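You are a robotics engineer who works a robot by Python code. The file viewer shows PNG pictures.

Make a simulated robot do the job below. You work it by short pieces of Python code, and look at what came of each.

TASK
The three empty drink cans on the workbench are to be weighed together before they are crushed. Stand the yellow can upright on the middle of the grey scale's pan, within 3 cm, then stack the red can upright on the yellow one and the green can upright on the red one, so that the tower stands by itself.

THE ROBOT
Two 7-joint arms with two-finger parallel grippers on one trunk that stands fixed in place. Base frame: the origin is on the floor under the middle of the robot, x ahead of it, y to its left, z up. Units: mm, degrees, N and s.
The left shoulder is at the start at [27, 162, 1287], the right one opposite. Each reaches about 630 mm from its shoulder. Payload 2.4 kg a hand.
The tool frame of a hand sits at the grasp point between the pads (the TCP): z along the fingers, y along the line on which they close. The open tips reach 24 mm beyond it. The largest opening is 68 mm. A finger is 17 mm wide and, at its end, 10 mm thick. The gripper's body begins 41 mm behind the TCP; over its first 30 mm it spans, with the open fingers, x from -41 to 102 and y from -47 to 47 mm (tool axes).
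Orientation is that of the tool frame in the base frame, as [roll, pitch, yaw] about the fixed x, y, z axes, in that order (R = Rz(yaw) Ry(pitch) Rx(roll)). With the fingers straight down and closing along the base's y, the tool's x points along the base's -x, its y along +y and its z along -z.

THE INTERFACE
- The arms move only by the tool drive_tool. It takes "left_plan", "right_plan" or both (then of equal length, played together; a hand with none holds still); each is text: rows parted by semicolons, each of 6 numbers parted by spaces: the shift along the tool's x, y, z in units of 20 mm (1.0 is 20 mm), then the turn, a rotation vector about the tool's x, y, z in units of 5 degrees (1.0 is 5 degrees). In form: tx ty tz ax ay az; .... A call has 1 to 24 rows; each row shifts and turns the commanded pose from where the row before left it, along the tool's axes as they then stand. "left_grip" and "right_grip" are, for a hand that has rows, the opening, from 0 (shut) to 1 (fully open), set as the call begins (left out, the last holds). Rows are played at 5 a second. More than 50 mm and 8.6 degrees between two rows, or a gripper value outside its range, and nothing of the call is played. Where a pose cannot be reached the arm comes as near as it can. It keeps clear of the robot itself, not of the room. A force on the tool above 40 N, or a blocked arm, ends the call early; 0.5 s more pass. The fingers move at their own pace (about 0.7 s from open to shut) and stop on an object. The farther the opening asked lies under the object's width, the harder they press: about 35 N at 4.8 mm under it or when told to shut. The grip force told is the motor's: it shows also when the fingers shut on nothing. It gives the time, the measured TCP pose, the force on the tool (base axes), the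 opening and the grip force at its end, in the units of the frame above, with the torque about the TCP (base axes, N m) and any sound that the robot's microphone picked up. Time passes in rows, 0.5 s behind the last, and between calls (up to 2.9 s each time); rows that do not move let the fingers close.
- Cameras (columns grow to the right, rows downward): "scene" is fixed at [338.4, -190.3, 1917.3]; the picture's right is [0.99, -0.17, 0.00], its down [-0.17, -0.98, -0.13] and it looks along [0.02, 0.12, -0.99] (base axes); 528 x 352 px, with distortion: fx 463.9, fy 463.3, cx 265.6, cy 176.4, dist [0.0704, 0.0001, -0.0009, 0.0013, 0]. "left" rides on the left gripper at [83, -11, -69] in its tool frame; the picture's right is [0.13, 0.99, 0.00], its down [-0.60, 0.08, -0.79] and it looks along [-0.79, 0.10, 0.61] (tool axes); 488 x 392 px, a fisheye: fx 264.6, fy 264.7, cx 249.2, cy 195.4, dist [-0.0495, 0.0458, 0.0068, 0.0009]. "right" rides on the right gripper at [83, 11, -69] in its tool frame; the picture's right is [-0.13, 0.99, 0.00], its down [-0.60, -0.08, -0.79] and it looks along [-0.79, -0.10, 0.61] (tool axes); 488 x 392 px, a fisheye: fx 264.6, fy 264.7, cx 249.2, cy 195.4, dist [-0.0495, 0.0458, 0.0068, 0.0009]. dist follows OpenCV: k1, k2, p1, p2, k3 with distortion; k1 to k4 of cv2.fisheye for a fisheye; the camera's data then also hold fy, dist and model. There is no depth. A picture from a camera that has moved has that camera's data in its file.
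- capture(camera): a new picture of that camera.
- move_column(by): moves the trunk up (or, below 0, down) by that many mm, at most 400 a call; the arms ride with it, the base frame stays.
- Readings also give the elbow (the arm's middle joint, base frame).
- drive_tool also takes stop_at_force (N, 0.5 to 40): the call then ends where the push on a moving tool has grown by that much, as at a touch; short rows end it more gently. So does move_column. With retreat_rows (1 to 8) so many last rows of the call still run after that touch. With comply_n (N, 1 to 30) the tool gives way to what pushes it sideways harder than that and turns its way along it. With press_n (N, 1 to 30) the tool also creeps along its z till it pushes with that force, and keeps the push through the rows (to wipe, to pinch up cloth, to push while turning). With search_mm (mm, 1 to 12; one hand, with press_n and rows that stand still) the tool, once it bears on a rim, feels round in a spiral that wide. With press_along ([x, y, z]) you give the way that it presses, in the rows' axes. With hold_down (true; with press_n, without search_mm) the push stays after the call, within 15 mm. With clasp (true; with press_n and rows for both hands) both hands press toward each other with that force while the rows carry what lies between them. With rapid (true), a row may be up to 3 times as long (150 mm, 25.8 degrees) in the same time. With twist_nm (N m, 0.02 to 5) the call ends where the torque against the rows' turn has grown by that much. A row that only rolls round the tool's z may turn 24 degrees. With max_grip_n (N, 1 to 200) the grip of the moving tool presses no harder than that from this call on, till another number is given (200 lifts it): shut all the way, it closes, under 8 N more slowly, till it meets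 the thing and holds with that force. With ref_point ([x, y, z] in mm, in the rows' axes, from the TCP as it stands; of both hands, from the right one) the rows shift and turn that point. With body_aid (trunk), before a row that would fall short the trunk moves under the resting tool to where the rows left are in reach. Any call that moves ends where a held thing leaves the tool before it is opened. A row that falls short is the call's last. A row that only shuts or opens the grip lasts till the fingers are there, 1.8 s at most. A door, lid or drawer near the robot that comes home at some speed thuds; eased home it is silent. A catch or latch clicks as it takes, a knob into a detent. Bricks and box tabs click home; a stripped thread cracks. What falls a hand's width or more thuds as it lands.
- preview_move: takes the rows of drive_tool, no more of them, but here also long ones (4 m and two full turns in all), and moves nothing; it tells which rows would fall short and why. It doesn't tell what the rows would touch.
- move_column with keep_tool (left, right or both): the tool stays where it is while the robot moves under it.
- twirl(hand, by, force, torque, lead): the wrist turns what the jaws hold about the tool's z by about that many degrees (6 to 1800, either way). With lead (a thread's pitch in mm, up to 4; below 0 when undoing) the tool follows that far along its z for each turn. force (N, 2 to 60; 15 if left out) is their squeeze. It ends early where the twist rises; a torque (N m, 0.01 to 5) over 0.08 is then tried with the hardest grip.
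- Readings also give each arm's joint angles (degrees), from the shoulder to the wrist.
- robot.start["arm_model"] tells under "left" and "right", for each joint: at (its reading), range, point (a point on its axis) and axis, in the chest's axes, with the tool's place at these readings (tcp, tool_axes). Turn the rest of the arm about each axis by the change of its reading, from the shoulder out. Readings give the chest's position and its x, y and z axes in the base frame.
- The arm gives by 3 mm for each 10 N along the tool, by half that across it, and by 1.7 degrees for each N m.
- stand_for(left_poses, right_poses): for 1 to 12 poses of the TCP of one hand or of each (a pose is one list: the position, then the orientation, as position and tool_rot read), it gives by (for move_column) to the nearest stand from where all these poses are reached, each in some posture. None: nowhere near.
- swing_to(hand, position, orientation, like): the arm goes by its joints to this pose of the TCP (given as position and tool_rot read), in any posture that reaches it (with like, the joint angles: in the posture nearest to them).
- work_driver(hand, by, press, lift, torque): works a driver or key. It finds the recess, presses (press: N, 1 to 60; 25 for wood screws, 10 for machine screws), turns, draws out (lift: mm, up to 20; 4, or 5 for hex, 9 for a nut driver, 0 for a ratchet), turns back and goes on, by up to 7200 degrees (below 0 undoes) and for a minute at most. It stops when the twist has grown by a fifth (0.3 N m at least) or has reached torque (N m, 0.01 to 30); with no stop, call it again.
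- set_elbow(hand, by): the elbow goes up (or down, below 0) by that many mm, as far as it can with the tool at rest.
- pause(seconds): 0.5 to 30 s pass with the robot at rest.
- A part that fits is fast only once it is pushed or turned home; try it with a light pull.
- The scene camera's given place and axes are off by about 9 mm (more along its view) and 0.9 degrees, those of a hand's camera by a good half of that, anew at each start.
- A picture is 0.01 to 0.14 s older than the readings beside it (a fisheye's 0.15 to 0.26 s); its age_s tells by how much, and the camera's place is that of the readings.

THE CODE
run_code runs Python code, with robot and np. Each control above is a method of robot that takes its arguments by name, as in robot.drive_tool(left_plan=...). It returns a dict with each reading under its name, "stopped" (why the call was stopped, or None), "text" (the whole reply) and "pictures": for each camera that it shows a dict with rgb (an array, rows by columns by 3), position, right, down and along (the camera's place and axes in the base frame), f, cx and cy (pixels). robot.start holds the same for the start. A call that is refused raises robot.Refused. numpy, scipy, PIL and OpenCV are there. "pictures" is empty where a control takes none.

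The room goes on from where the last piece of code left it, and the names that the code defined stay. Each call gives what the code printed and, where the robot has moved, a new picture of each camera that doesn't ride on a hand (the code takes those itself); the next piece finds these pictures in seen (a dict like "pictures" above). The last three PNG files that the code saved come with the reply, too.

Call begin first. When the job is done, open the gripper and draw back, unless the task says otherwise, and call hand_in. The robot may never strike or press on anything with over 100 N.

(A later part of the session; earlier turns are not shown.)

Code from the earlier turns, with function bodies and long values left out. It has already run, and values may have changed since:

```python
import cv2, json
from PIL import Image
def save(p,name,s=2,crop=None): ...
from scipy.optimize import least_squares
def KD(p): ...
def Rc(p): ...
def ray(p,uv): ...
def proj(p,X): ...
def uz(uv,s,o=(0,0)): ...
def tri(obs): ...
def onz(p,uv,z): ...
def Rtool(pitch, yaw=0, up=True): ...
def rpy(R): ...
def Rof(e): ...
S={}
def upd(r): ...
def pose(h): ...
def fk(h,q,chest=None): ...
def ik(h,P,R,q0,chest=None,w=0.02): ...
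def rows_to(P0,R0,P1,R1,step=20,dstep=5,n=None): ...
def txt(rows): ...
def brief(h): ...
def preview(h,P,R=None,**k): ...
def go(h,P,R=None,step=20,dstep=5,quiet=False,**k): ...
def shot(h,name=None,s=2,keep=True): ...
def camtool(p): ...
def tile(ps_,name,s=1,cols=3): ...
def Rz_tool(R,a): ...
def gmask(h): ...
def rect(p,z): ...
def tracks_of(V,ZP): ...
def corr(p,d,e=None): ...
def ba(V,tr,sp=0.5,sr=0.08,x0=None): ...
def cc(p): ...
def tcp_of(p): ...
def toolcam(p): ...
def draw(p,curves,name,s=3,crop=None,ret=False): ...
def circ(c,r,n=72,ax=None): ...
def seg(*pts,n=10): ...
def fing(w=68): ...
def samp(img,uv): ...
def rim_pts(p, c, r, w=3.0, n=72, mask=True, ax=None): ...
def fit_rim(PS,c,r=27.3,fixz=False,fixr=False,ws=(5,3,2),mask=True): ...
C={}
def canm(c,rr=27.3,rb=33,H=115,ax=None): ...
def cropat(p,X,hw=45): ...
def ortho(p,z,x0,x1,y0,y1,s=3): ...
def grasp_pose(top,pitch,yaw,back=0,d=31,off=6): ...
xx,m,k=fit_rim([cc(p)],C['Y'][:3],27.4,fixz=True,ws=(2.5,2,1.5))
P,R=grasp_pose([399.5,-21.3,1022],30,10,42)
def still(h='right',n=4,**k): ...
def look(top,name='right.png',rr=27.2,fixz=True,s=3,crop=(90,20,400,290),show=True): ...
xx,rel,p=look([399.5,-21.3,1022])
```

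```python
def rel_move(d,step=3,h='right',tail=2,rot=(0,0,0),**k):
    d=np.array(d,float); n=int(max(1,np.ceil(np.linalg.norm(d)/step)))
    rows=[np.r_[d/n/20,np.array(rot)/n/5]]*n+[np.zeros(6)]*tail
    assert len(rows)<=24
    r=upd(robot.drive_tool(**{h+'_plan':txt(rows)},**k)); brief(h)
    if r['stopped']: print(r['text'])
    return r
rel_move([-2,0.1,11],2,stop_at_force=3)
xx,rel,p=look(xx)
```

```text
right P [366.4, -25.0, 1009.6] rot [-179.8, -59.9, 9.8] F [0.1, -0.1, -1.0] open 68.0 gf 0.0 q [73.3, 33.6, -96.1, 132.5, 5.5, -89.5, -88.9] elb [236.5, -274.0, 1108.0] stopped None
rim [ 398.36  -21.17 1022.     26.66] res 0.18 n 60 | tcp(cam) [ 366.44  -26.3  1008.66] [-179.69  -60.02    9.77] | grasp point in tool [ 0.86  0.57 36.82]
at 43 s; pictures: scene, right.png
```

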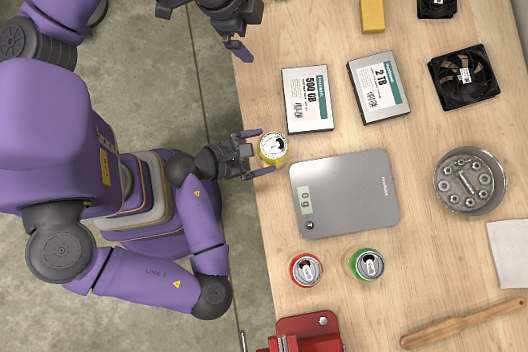

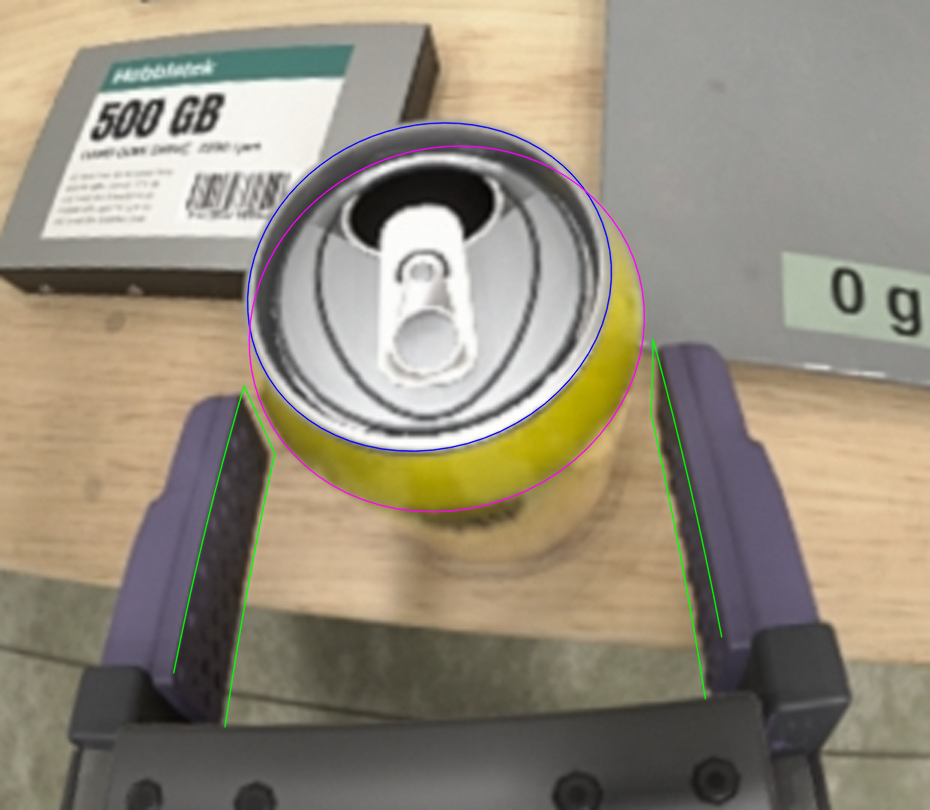

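```python
rel_move([0,0.4,0],2,tail=2)
rel_move([0,0,15],1.5,stop_at_force=3)
xx,rel,p=look(xx,fixz=False,rr=27.0)
```

```text
right P [366.7, -26.5, 1009.1] rot [-179.8, -59.9, 9.8] F [0.2, -0.3, -0.2] open 68.0 gf 0.1 q [73.4, 33.8, -96.1, 132.6, 5.6, -89.4, -89.0] elb [232.1, -273.8, 1109.2] stopped None
right P [378.9, -23.7, 1002.7] rot [-179.8, -59.9, 9.8] F [-1.1, -0.7, 0.3] open 68.0 gf 0.1 q [73.1, 33.1, -96.1, 128.5, 5.4, -86.1, -89.3] elb [235.7, -273.6, 1108.7] stopped None
rim [ 399.89  -22.86 1021.92   27.  ] res 0.23 n 55 | tcp(cam) [ 380.36  -26.51 1003.47] [-179.87  -60.13    9.96] | grasp point in tool [-0.99 -0.17 23.48]
at 46 s; pictures: scene, right.png
```

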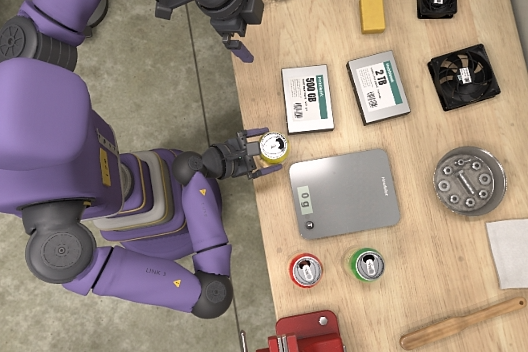

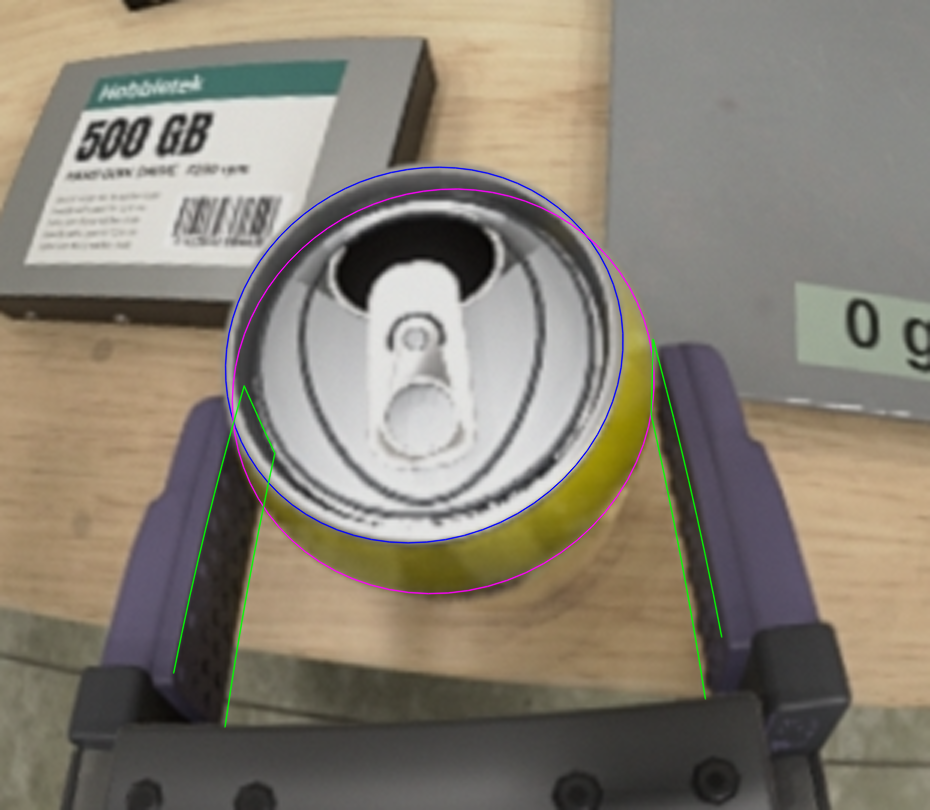

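```python
def rim_tool(p,guess,rr=27.0,pitch=30,name=None,ws=(2.5,1.8,1.2)):
    # rim centre in a levelled hand frame (x ahead, y left, z up, origin at the TCP)
    q=toolcam(p); L=Rtool(pitch,0)
    q['position']=L@q['position']; M=L@Rc(q); q['right'],q['down'],q['along']=M.T
    x=np.array(guess,float)
    for w in ws:
        uv=rim_pts(q,x,rr,w,n=180,mask=False); d=ray(q,uv)
        def f(y):
            X=q['position']+d*((y[2]-q['position'][2])/d[:,2])[:,None]
            return np.hypot(*(X[:,:2]-y[:2]).T)-rr
        s=least_squares(f,x,loss='cauchy',f_scale=0.15); x=s.x
    print('rim in level hand frame',x,'res %.2f n %d'%(np.median(abs(s.fun)),len(s.fun)))
    if name: draw(q,canm(x,rr,32.5,121)[:2]+[(c@L.T,col) for c,col in fing(p['open'])],name,3,(90,20,400,290))
    return x
rel_move([0,0,17],1.5,stop_at_force=3)
p=shot('right'); g0=rim_tool(p,[5.7,0,27.5],name='right.png'); pY0=p
```

```text
right P [393.7, -20.1, 993.1] rot [-179.8, -59.9, 9.8] F [-1.4, 0.1, 0.0] open 68.0 gf 0.0 q [72.6, 32.2, -96.3, 123.8, 4.9, -82.3, -89.5] elb [236.9, -266.7, 1104.6] stopped None
rim in level hand frame [ 5.66  0.4  27.69] res 0.21 n 176
at 50 s; pictures: scene, right.png
```

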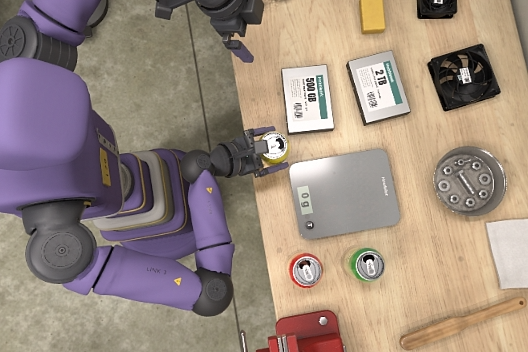

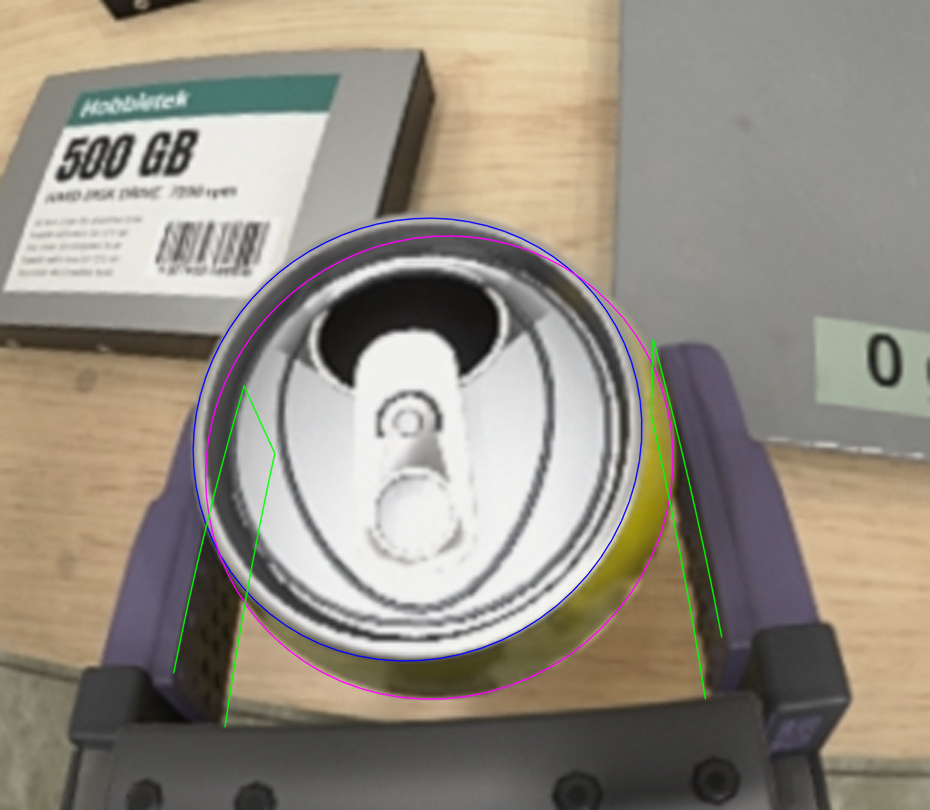

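```python
r=still(n=10,right_grip=0.0,max_grip_n=5); brief('right'); print(r['text'][-400:])
p=shot('right'); g1=rim_tool(p,g0,name='right.png'); pY1=p
print(np.array(rpy(tcp_of(p)[1])))
```

```text
right P [394.1, -20.0, 993.3] rot [179.9, -60.4, 10.1] F [-0.3, -1.0, 2.8] open 64.3 gf 7.2 q [72.6, 32.1, -96.4, 123.7, 4.4, -82.3, -89.5] elb [237.4, -265.7, 1105.4] stopped None
orque: [0.0, 0.0, -0.01]
right_opening: 64.3
right_grip_force: 7.2
right_joint angles: [72.6, 32.1, -96.4, 123.7, 4.4, -82.3, -89.5]
right_elbow: [237.4, -265.7, 1105.4]
right joints allow a turn about the tool's z of: [230.0, -130.0]
trunk travel left (down, up): [-402.0, 448.0]
chest position: [21.2, 1.6, 1186.5]
chest axes: [[0.9977, 0.0, -0.0681], [0.0, 1.0, -0.0003], [0.0681, 0.0003, 0.9977]]
rim in level hand frame [ 5.71  0.1  27.  ] res 0.19 n 178
[179.56 -60.49  10.32]
at 52 s; pictures: scene, right.png
```

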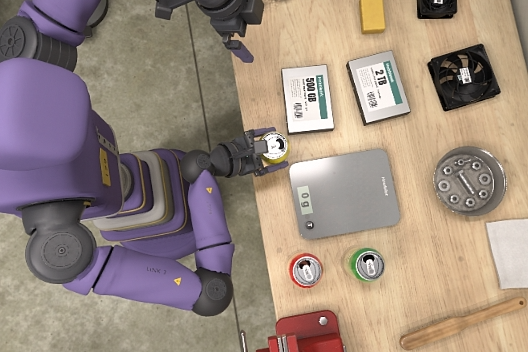

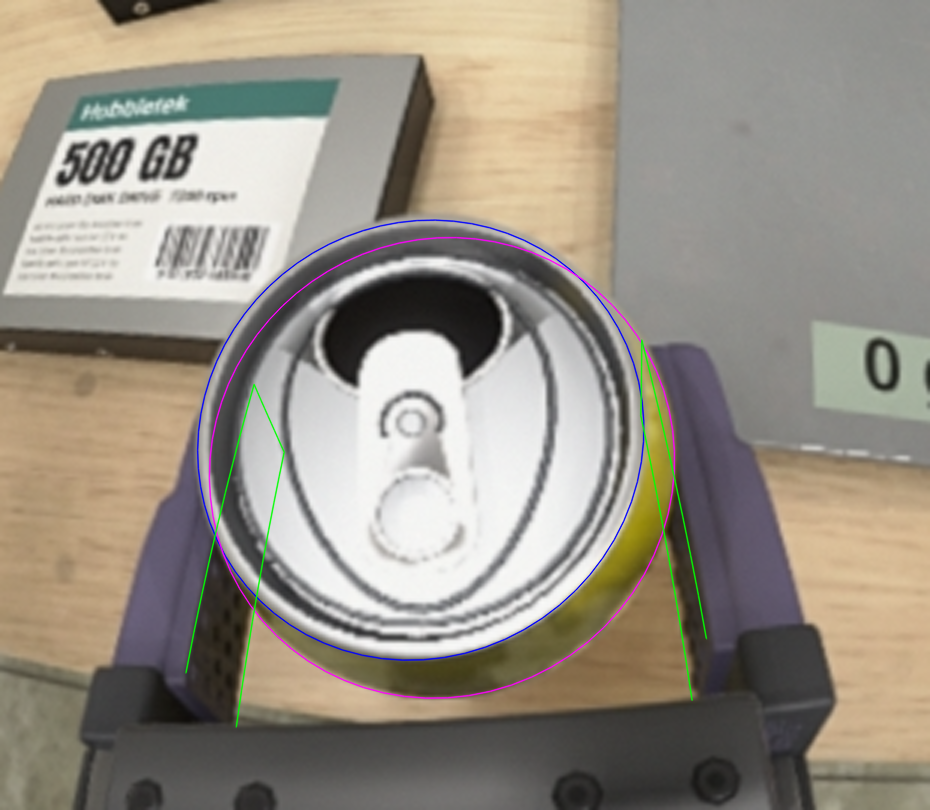

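```python
Rg=pose('right')[1]; Pg=pose('right')[0]
def wmove(d,step=5,h='right',**k):
    return rel_move(pose(h)[1].T@np.array(d,float),step,h,**k)
wmove([0,0,8],2); wmove([10,0,52],8)
p=shot('right'); g2=rim_tool(p,g1,name='right.png'); pY2=p
print(np.array(rpy(tcp_of(p)[1])))
# candidate poses for the left hand as a side camera
def Rside(yaw,pitch=0,sgn=1):
    R=Rtool(pitch,yaw,True); return Rz_tool(R,90*sgn)
for yaw in(-40,-50):
  for sgn in(1,-1):
    R=Rside(yaw,0,sgn); print(yaw,sgn,R[:,0])
```

```text
right P [393.7, -20.6, 1001.9] rot [179.8, -60.3, 10.2] F [0.0, -0.4, 0.5] open 64.3 gf 7.6 q [73.6, 32.2, -95.6, 124.6, 5.9, -83.1, -90.1] elb [237.9, -266.9, 1111.7] stopped None
right P [403.7, -22.2, 1054.8] rot [179.8, -60.3, 10.2] F [0.3, 0.4, -0.5] open 64.3 gf 7.1 q [80.6, 32.8, -89.4, 127.0, 17.0, -85.5, -94.3] elb [242.3, -271.9, 1136.9] stopped None
rim in level hand frame [ 5.71  0.08 26.95] res 0.23 n 170
[179.74 -60.38  10.11]
-40 1 [-0.64 -0.77  0.  ]
-40 -1 [0.64 0.77 0.  ]
-50 1 [-0.77 -0.64  0.  ]
-50 -1 [0.77 0.64 0.  ]
at 55 s; pictures: scene, right.png
```

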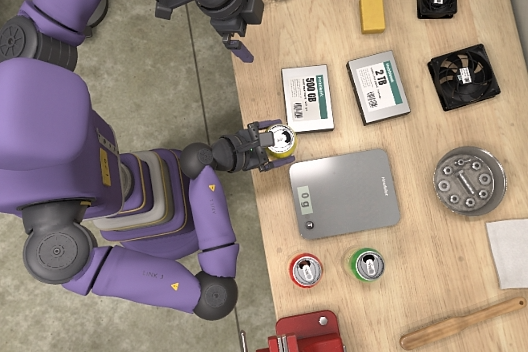

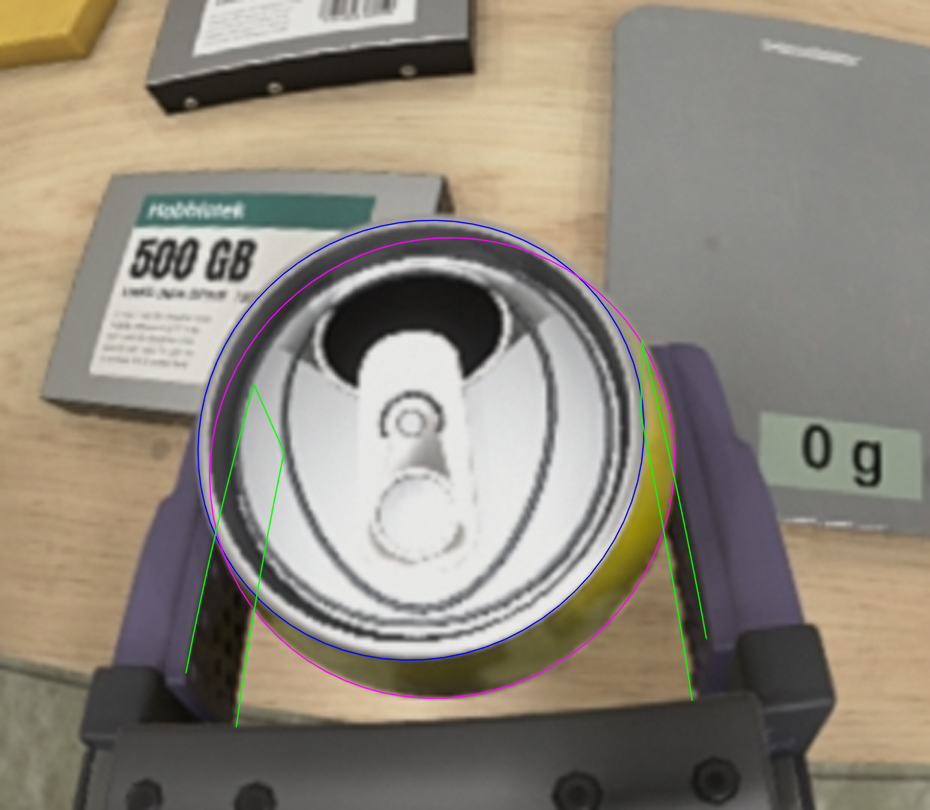

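```python
TGT=np.array([543.,-131.])
Rh=Rtool(29.7,10)
Pp=np.r_[TGT-5.7*np.array([np.cos(np.radians(10)),np.sin(np.radians(10))]),1055]
preview('right',Pp,Rh)
go('right',Pp,Rh,step=12)
ql=np.array(S['left_joint angles']); print(ql,S['left_position'])
for z in(1060,1180):
  for pit in (0,15):
    R=Rside(-50,pit,-1)
    for q0 in(ql,[80,40,-70,90,30,-50,-30],[80,40,-70,90,-100,50,30]):
        print(z,pit,ik('left',np.array([481,20,z]),R,np.array(q0,float)))
```

```text
every row is in reach
right P [538.6, -132.3, 1052.9] rot [179.9, -60.3, 10.1] F [1.2, 0.7, -0.5] open 64.3 gf 6.9 q [85.3, 43.0, -89.8, 91.6, 31.7, -43.9, -115.7] elb [224.5, -303.7, 1160.4] stopped None
[ 117.7   40.7  -72.5   94.9   99.7 -104.4   38.3] [376.5, 123.0, 1239.7]
1060 0 (array([ 59.49,  38.68, -70.16,  90.28,  21.04,   3.58, -47.19]), np.float64(0.034337392899199376), array([ 208.34,  293.64, 1081.64]))
1060 0 (array([ 59.23,  38.61, -69.77,  90.27,  17.44,   3.51, -43.81]), np.float64(0.012650888287294954), array([ 208.05,  293.43, 1080.92]))
1060 0 (array([ 46.64,  32.59, -49.65,  90.24, -79.77,  12.54,  41.92]), np.float64(0.010283667958834177), array([ 193.25,  275.33, 1044.08]))
1060 15 (array([ 84.7 ,  41.14, -97.17,  93.82,  26.42,  -4.64, -33.29]), np.float64(0.026062462922147332), array([ 230.43,  301.29, 1153.91]))
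1060 15 (array([ 84.24,  41.18, -96.51,  93.82,  29.99,  -4.81, -37.2 ]), np.float64(0.01972790544902398), array([ 230.12,  301.4 , 1152.64]))
1060 15 (array([  53.39,   33.87,  -51.07,   93.78, -111.5 ,   29.14,   78.88]), np.float64(0.027129516892422736), array([ 206.95,  279.73, 1064.65]))
1180 0 (array([ 87.79,  44.23, -83.89,  99.11,  27.01,  -5.31, -30.99]), np.float64(0.025812716974112273), array([ 224.95,  311.72, 1171.21]))
1180 0 (array([ 87.16,  44.18, -83.04,  99.11,  30.99,  -5.54, -35.38]), np.float64(0.016103547540828746), array([ 224.9 ,  311.58, 1169.51]))
1180 0 (array([  58.63,   31.95,  -40.98,   99.06, -111.45,   29.64,   83.87]), np.float64(0.028938127690046805), array([ 221.12,  275.34, 1082.29]))
1180 15 (array([ 92.54,  42.33, -80.39,  97.08,  79.19, -24.42, -78.71]), np.float64(0.05510200891157663), array([ 230.36,  305.55, 1188.4 ]))
1180 15 (array([ 80.58,  39.36, -63.4 ,  97.08,  74.93, -34.38, -83.38]), np.float64(0.035831565863409846), array([ 233.37,  297.08, 1154.02]))
1180 15 (array([  73.14,   35.63,  -52.16,   97.02, -108.33,   41.57,   93.01]), np.float64(0.023024335455163813), array([ 235.12,  285.97, 1130.5 ]))
at 59 s; pictures: scene
```

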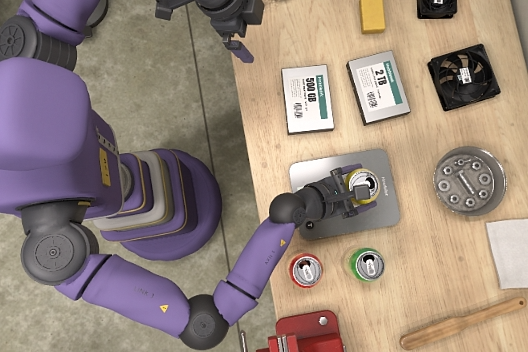

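```python
RL=Rside(-35,12,-1)
print(ik('left',np.array([490,60,1190.]),RL,ql),ik('left',np.array([505,15,1070.]),RL,ql))
preview('left',[490,70,1190],RL)
```

```text
(array([103.08,  47.78, -93.88, 104.61,  39.51, -25.43, -30.63]), np.float64(0.020914844890616093), array([ 214.02,  323.19, 1215.54])) (array([ 79.25,  36.05, -89.43,  94.7 ,   1.73, -24.55, -10.04]), np.float64(0.03244647348269672), array([ 238.41,  283.07, 1136.16]))
every row is in reach
at 59 s; pictures: scene
```

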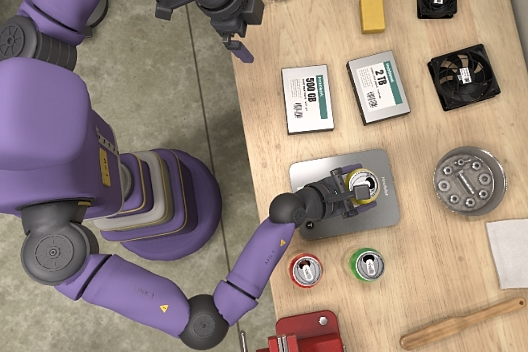

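```python
go('left',[490,70,1190],RL,dstep=4)
upd(robot.pause(seconds=0.5)); l1=shot('left','left.png')
preview('left',[505,25,1060],RL); brief('right')
```

```text
left P [489.9, 69.7, 1190.2] rot [101.8, -0.5, 55.0] F [0.5, -0.5, -0.6] open 67.8 gf 0.0 q [96.6, 50.6, -85.7, 106.7, 42.9, -27.7, -38.6] elb [205.8, 332.7, 1201.9] stopped None
every row is in reach
right P [538.5, -132.0, 1053.0] rot [179.9, -60.4, 10.1] F [-0.1, -0.9, 0.6] open 64.3 gf 6.9 q [85.0, 43.0, -89.8, 91.6, 31.3, -43.9, -115.5] elb [224.5, -303.7, 1160.4] stopped None
at 66 s; pictures: scene, left.png
```

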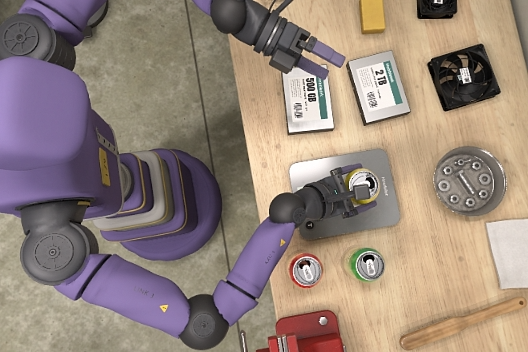

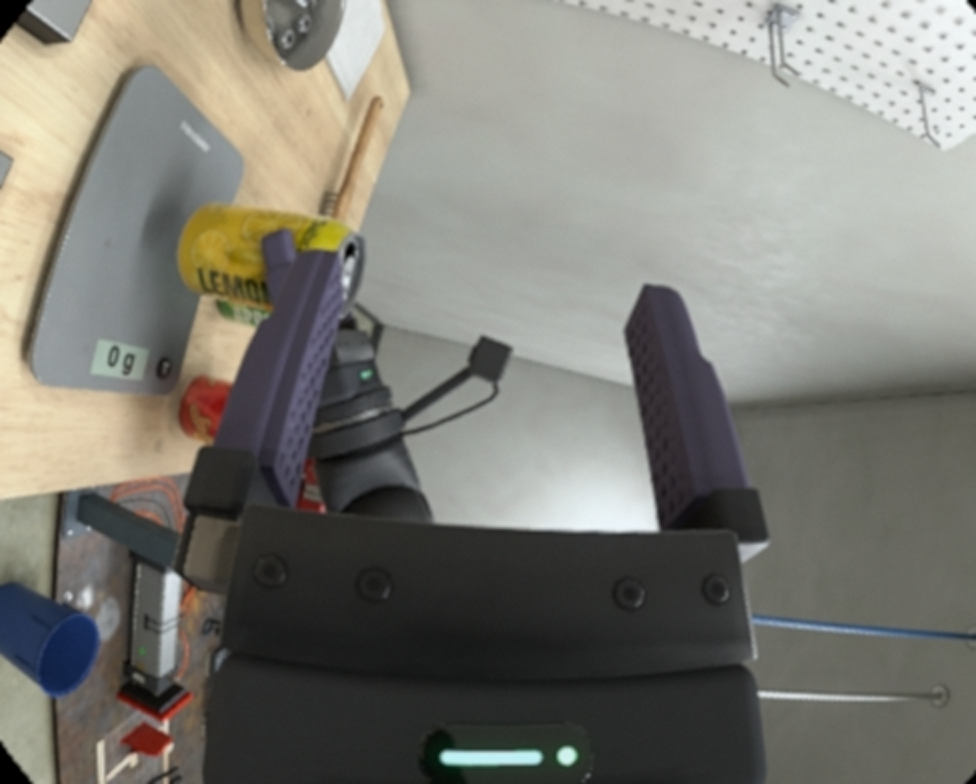

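```python
go('left',[503,22,1045],RL,step=15)
go('right',np.r_[Pp[:2],1021],Rh,step=5,stop_at_force=4)
upd(robot.pause(seconds=0.5)); l2=shot('left')
def sideview(p,c,z0,z1,hw=70,s=4,curves=(),grid=True):
    # picture laid on the upright plane through c that faces the camera; right = ahead of the robot or so
    q=cc(p) ; n=np.r_[np.array(c[:2])-q['position'][:2],0]; n/=np.linalg.norm(n); e=np.cross(n,[0,0,1])
    uu,zz=np.meshgrid(np.arange(-hw,hw,1/s),np.arange(z1,z0,-1/s))
    X=np.r_[c[:2],0]+uu[...,None]*e+zz[...,None]*np.array([0,0,1.])
    uv=proj(q,X.reshape(-1,3)).astype(np.float32).reshape(uu.shape+(2,))
    im=cv2.remap(p['rgb'],uv[...,0],uv[...,1],cv2.INTER_CUBIC).copy()
    for Cv,col in curves:
        d=Cv-q['position']; t=((np.r_[c[:2],0]-q['position'])@n)/(d@n); Y=q['position']+d*t[:,None]
        w=np.c_[((Y-np.r_[c[:2],0])@e+hw)*s,(z1-Y[:,2])*s]
        cv2.polylines(im,[np.round(w*16).astype(np.int32)],False,col,1,cv2.LINE_AA,4)
    if grid:
        for z in range(int(np.ceil(z0/10)*10),int(z1),10):
            y=int((z1-z)*s); cv2.line(im,(0,y),(12,y),(0,0,0),1); cv2.putText(im,str(z),(14,y+4),0,0.4,(0,0,0),1)
        for u in (-32.5,0,32.5):
            xq=int(round((u+hw)*s))
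            for y in range(0,im.shape[0],24): cv2.line(im,(xq,y),(xq,y+5),(0,255,255),1)
    return im
Image.fromarray(sideview(l2,TGT,890,1080,100,5)).save('side.png'); save(l2,'left.png')
```

```text
left P [501.8, 20.7, 1044.1] rot [102.2, 0.1, 54.7] F [0.1, 0.8, 0.3] open 67.8 gf 0.1 q [63.4, 36.2, -73.6, 95.2, 6.6, -23.2, -28.6] elb [217.3, 284.2, 1092.2] stopped None
right P [538.2, -133.1, 1021.8] rot [-179.8, -59.9, 9.8] F [-0.9, 0.2, -0.1] open 64.3 gf 7.4 q [80.2, 41.8, -89.9, 89.2, 25.8, -41.3, -112.4] elb [223.9, -300.3, 1144.1] stopped None
at 72 s; pictures: scene, side.png, left.png
```

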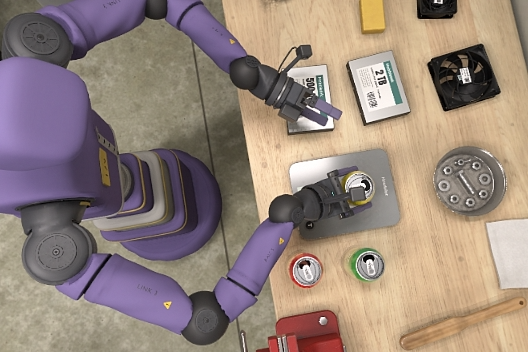

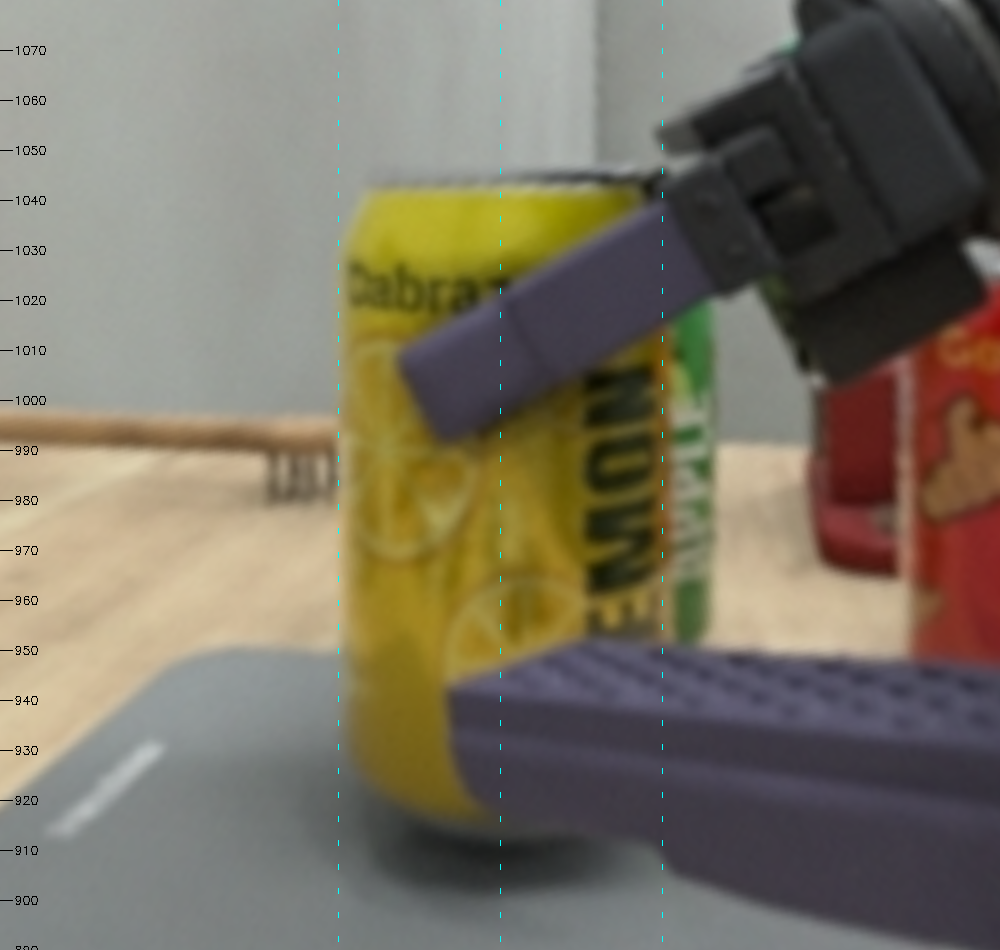

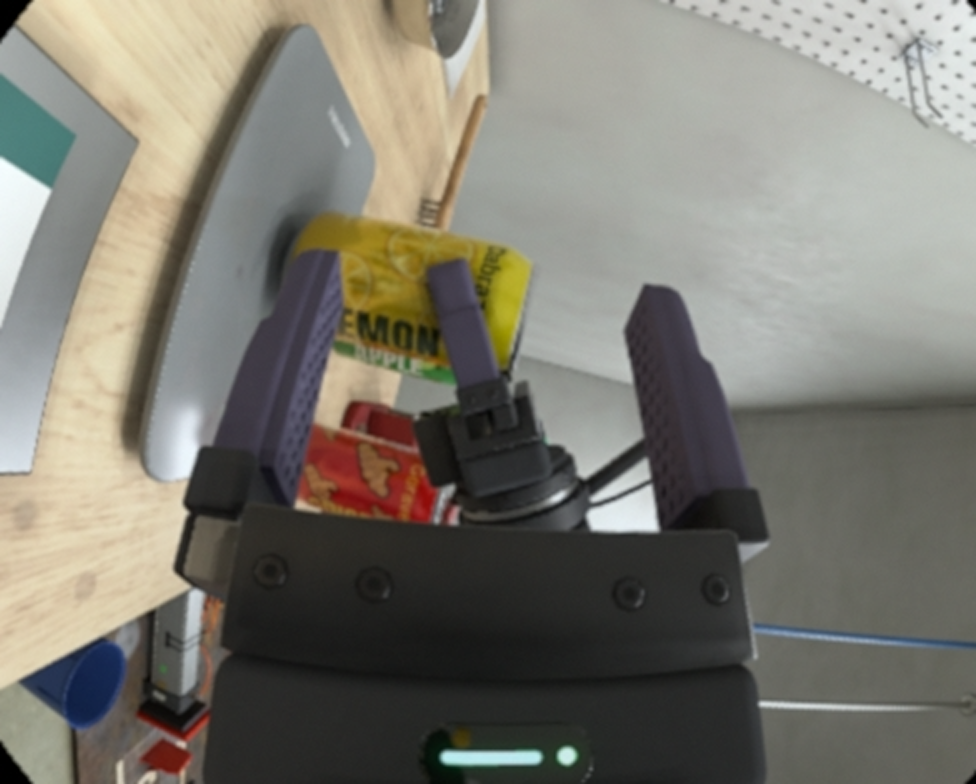

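```python
def meanF(h='right',t=1.0):
    r=upd(robot.pause(seconds=t)); print('mean F',r[h+'_mean force'],'P',r[h+'_position'],r[h+'_tool_rot'],'T',r[h+'_ft_torque']); return np.array(r[h+'_mean force'])
meanF()
wmove([0,0,-5],1,stop_at_force=2.5)
r=wmove([0,0,-7],0.35,stop_at_force=2.0)
meanF()
p=shot('right'); g3=rim_tool(p,g2,name='right.png')
l3=shot('left'); Image.fromarray(sideview(l3,TGT,890,1080,100,4)).save('side.png')
save(robot.capture(camera='scene')['pictures']['scene'],'scene.png',5,(260,120,420,260))
```

```text
mean F [0.08, 0.19, -0.08] P [537.9, -133.2, 1022.1] [-179.7, -59.9, 9.8] T [-0.03, 0.02, -0.01]
right P [536.5, -133.3, 1015.3] rot [-179.7, -59.9, 9.8] F [-1.1, 0.0, 0.5] open 64.3 gf 7.7 q [79.3, 41.8, -89.8, 89.1, 24.8, -41.0, -111.8] elb [227.0, -301.6, 1140.1] stopped None
right P [536.1, -132.5, 1011.5] rot [-179.7, -59.9, 9.8] F [-0.8, 0.0, -0.4] open 64.2 gf 6.8 q [78.8, 41.6, -89.8, 88.8, 24.1, -40.8, -111.4] elb [225.3, -301.7, 1138.8] stopped stopped in row 12 (right hand): the force on the tool changed by as much as was asked; the commanded pose now lies on the row's line, as far along as the tool got
clock: 77.5
left_position: [501.9, 20.7, 1044.1]
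left_tool_rot: [102.2, 0.0, 54.7]
left_contact_force: [-0.8, 0.7, 0.5]
left_ft_torque: [0.01, -0.01, 0.03]
left_opening: 67.8
left_grip_force: 0.1
left_joint angles: [63.4, 36.2, -73.6, 95.2, 6.6, -23.2, -28.6]
left_elbow: [217.3, 284.2, 1092.2]
right_position: [536.1, -132.5, 1011.5]
right_tool_rot: [-179.7, -59.9, 9.8]
right_contact_force: [-0.8, 0.0, -0.4]
right_ft_torque: [0.06, 0.03, -0.01]
right_opening: 64.2
right_grip_force: 6.8
right_joint angles: [78.8, 41.6, -89.8, 88.8, 24.1, -40.8, -111.4]
right_elbow: [225.3, -301.7, 1138.8]
right joints allow a turn about the tool's z of: [320.0, -120.0]
trunk travel left (down, up): [-404.0, 446.0]
chest position: [22.0, -0.9, 1191.1]
chest axes: [[0.9977, 0.0, -0.0672], [0.0, 1.0, 0.0003], [0.0672, -0.0003, 0.9977]]
stopped in row 12 (right hand): the force on the tool changed by as much as was asked; the commanded pose now lies on the row's line, as far along as the tool got
mean F [0.12, 0.01, 0.25] P [536.1, -132.5, 1011.6] [-179.7, -59.9, 9.8] T [-0.05, 0.0, 0.0]
rim in level hand frame [ 5.64 -0.22 27.96] res 0.12 n 180
at 78 s; pictures: scene, right.png, side.png, scene.png
```

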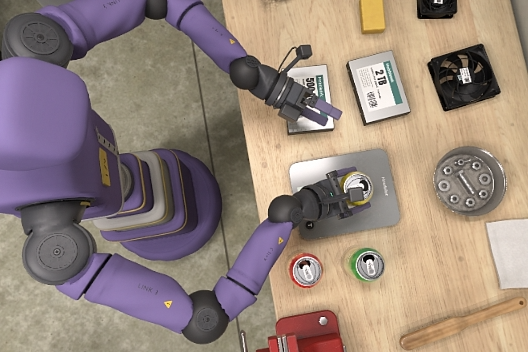

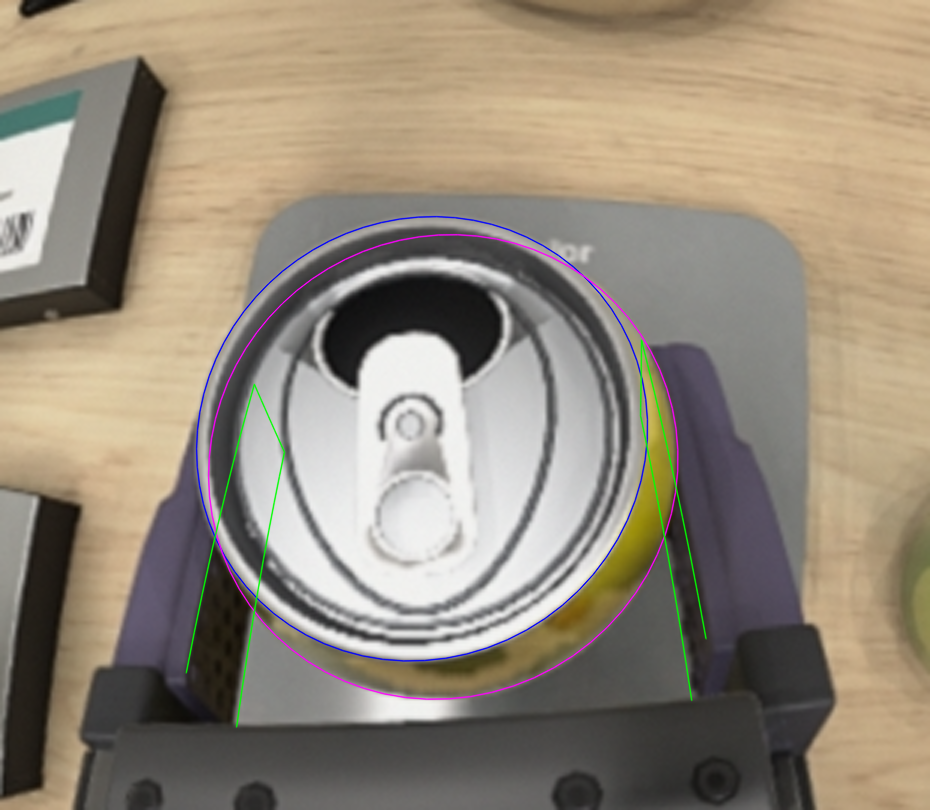

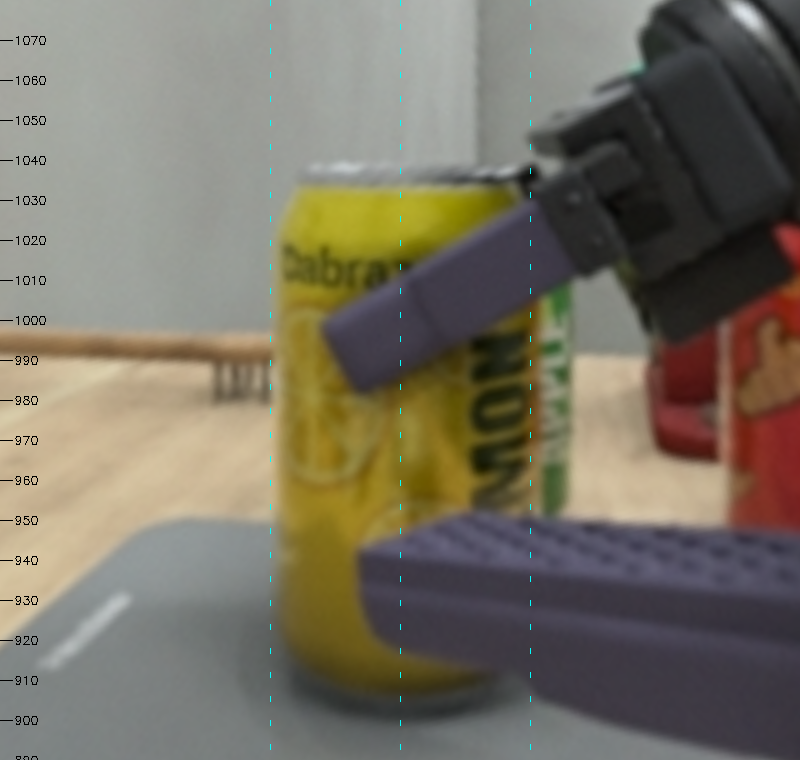

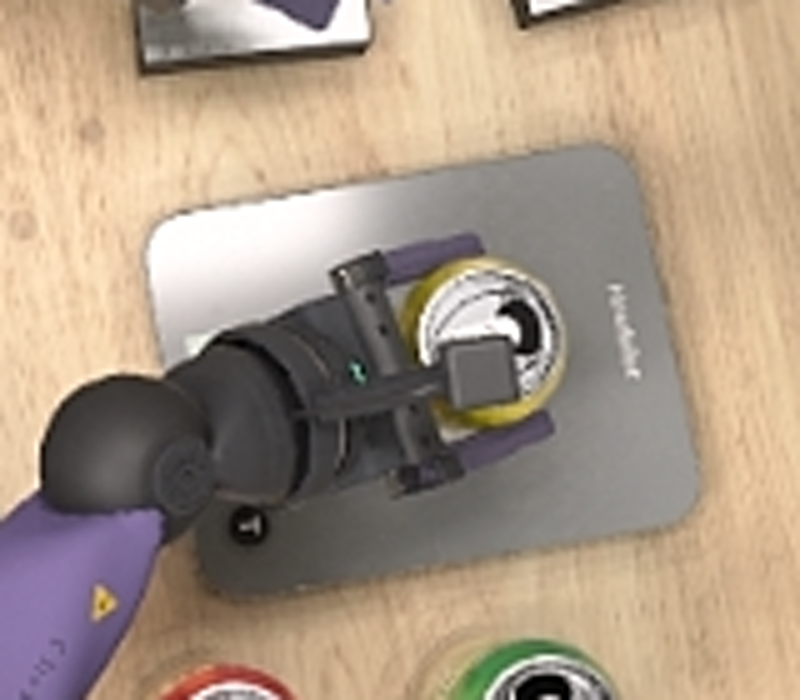

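```python
wmove([0,0,-0.5],0.25)
meanF(t=1.5)
l3=shot('left'); save(l3,'left.png',4,(60,60,300,260))
```

```text
right P [536.1, -132.5, 1011.6] rot [-179.7, -59.9, 9.8] F [-0.7, -0.2, -0.3] open 64.2 gf 6.8 q [78.8, 41.6, -89.8, 88.8, 24.1, -40.8, -111.4] elb [225.3, -301.7, 1138.8] stopped None
mean F [-0.21, 0.0, -0.2] P [536.1, -132.5, 1011.6] [-179.7, -59.9, 9.8] T [0.03, 0.0, -0.01]
at 81 s; pictures: scene, left.png
```

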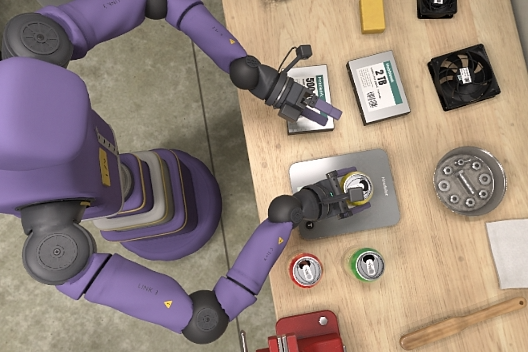

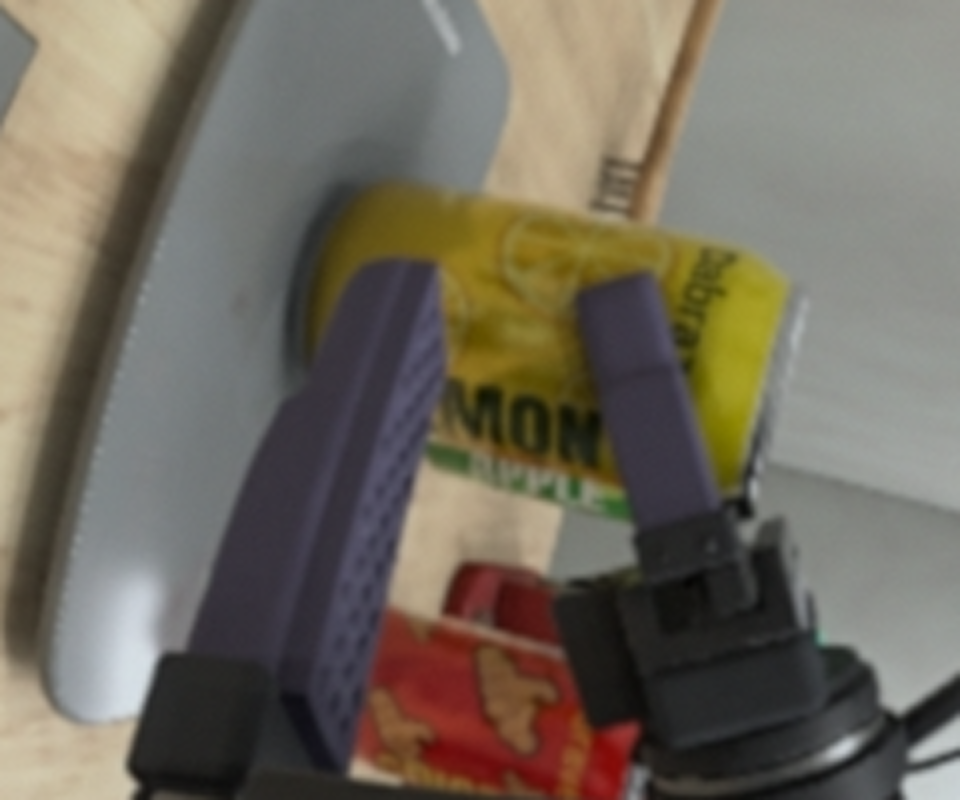

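```python
r=wmove([0,0,-3],0.25,stop_at_force=3.0)
meanF(t=1.5)
p=shot('right'); g3=rim_tool(p,g2,name='right.png')
l4=shot('left'); save(l4,'left.png',4,(60,60,300,260))
```

```text
right P [536.3, -132.8, 1011.4] rot [-179.7, -59.9, 9.8] F [-0.2, 0.0, -0.3] open 64.2 gf 7.2 q [78.8, 41.6, -89.8, 88.7, 24.1, -40.7, -111.5] elb [225.3, -301.7, 1138.8] stopped stopped in row 6 (right hand): the force on the tool changed by as much as was asked; the commanded pose now lies on the row's line, as far along as the tool got
clock: 82.7
left_position: [501.9, 20.7, 1044.1]
left_tool_rot: [102.2, 0.1, 54.7]
left_contact_force: [-0.1, 0.0, -0.5]
left_ft_torque: [0.01, -0.03, 0.01]
left_opening: 67.8
left_grip_force: 0.0
left_joint angles: [63.4, 36.2, -73.7, 95.2, 6.6, -23.2, -28.6]
left_elbow: [217.3, 284.2, 1092.2]
right_position: [536.3, -132.8, 1011.4]
right_tool_rot: [-179.7, -59.9, 9.8]
right_contact_force: [-0.2, 0.0, -0.3]
right_ft_torque: [0.0, 0.03, 0.04]
right_opening: 64.2
right_grip_force: 7.2
right_joint angles: [78.8, 41.6, -89.8, 88.7, 24.1, -40.7, -111.5]
right_elbow: [225.3, -301.7, 1138.8]
right joints allow a turn about the tool's z of: [320.0, -120.0]
trunk travel left (down, up): [-404.0, 446.0]
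chest position: [22.0, -0.9, 1191.1]
chest axes: [[0.9977, 0.0, -0.0672], [0.0, 1.0, 0.0003], [0.0672, -0.0003, 0.9977]]
stopped in row 6 (right hand): the force on the tool changed by as much as was asked; the commanded pose now lies on the row's line, as far along as the tool got
mean F [0.13, -0.21, 0.05] P [536.3, -132.8, 1011.5] [-179.7, -59.9, 9.8] T [0.01, 0.02, 0.0]
rim in level hand frame [ 5.62 -0.23 28.02] res 0.11 n 178
at 84 s; pictures: scene, right.png, left.png
```

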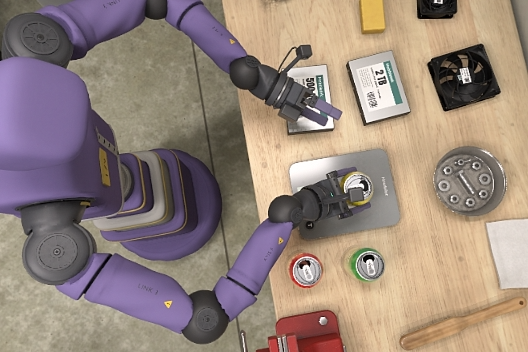

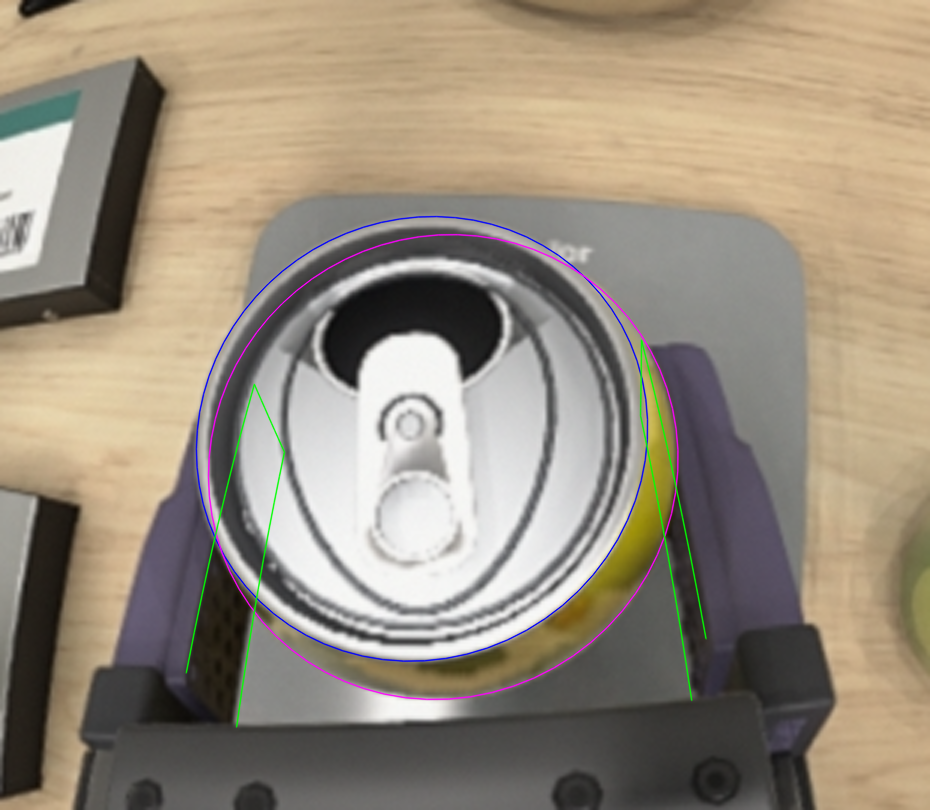

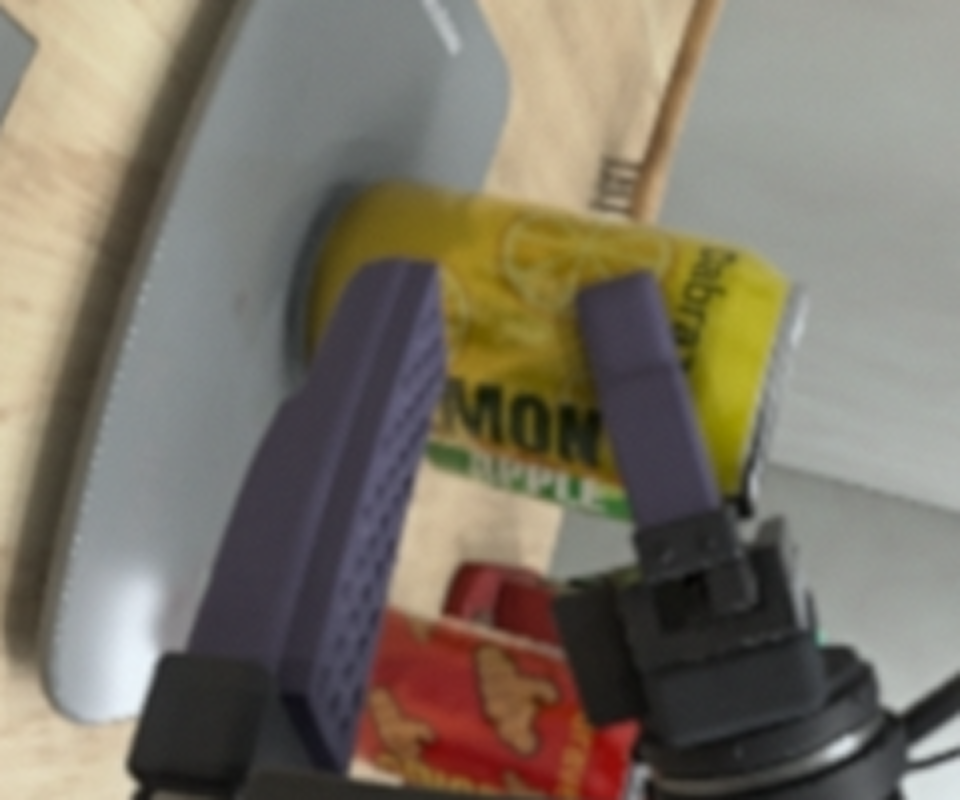

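```python
r=still(n=6,right_grip=1.0); brief('right')
p=shot('right'); g4=rim_tool(p,g3,name='right.png'); pY4=p
Pt,Rt=tcp_of(p); print(Pt,np.array(rpy(Rt)))
l4=shot('left'); Image.fromarray(sideview(l4,TGT,890,1080,100,4)).save('side.png')
```

```text
right P [536.1, -132.9, 1011.6] rot [-179.7, -59.8, 9.8] F [0.8, -0.3, -0.4] open 68.1 gf 0.0 q [78.8, 41.6, -89.8, 88.7, 24.2, -40.7, -111.5] elb [225.3, -301.7, 1138.8] stopped None
rim in level hand frame [ 5.48 -0.25 27.94] res 0.10 n 180
[ 536.78 -134.24 1011.7 ] [-179.79  -59.86    9.82]
at 86 s; pictures: scene, right.png, side.png
```

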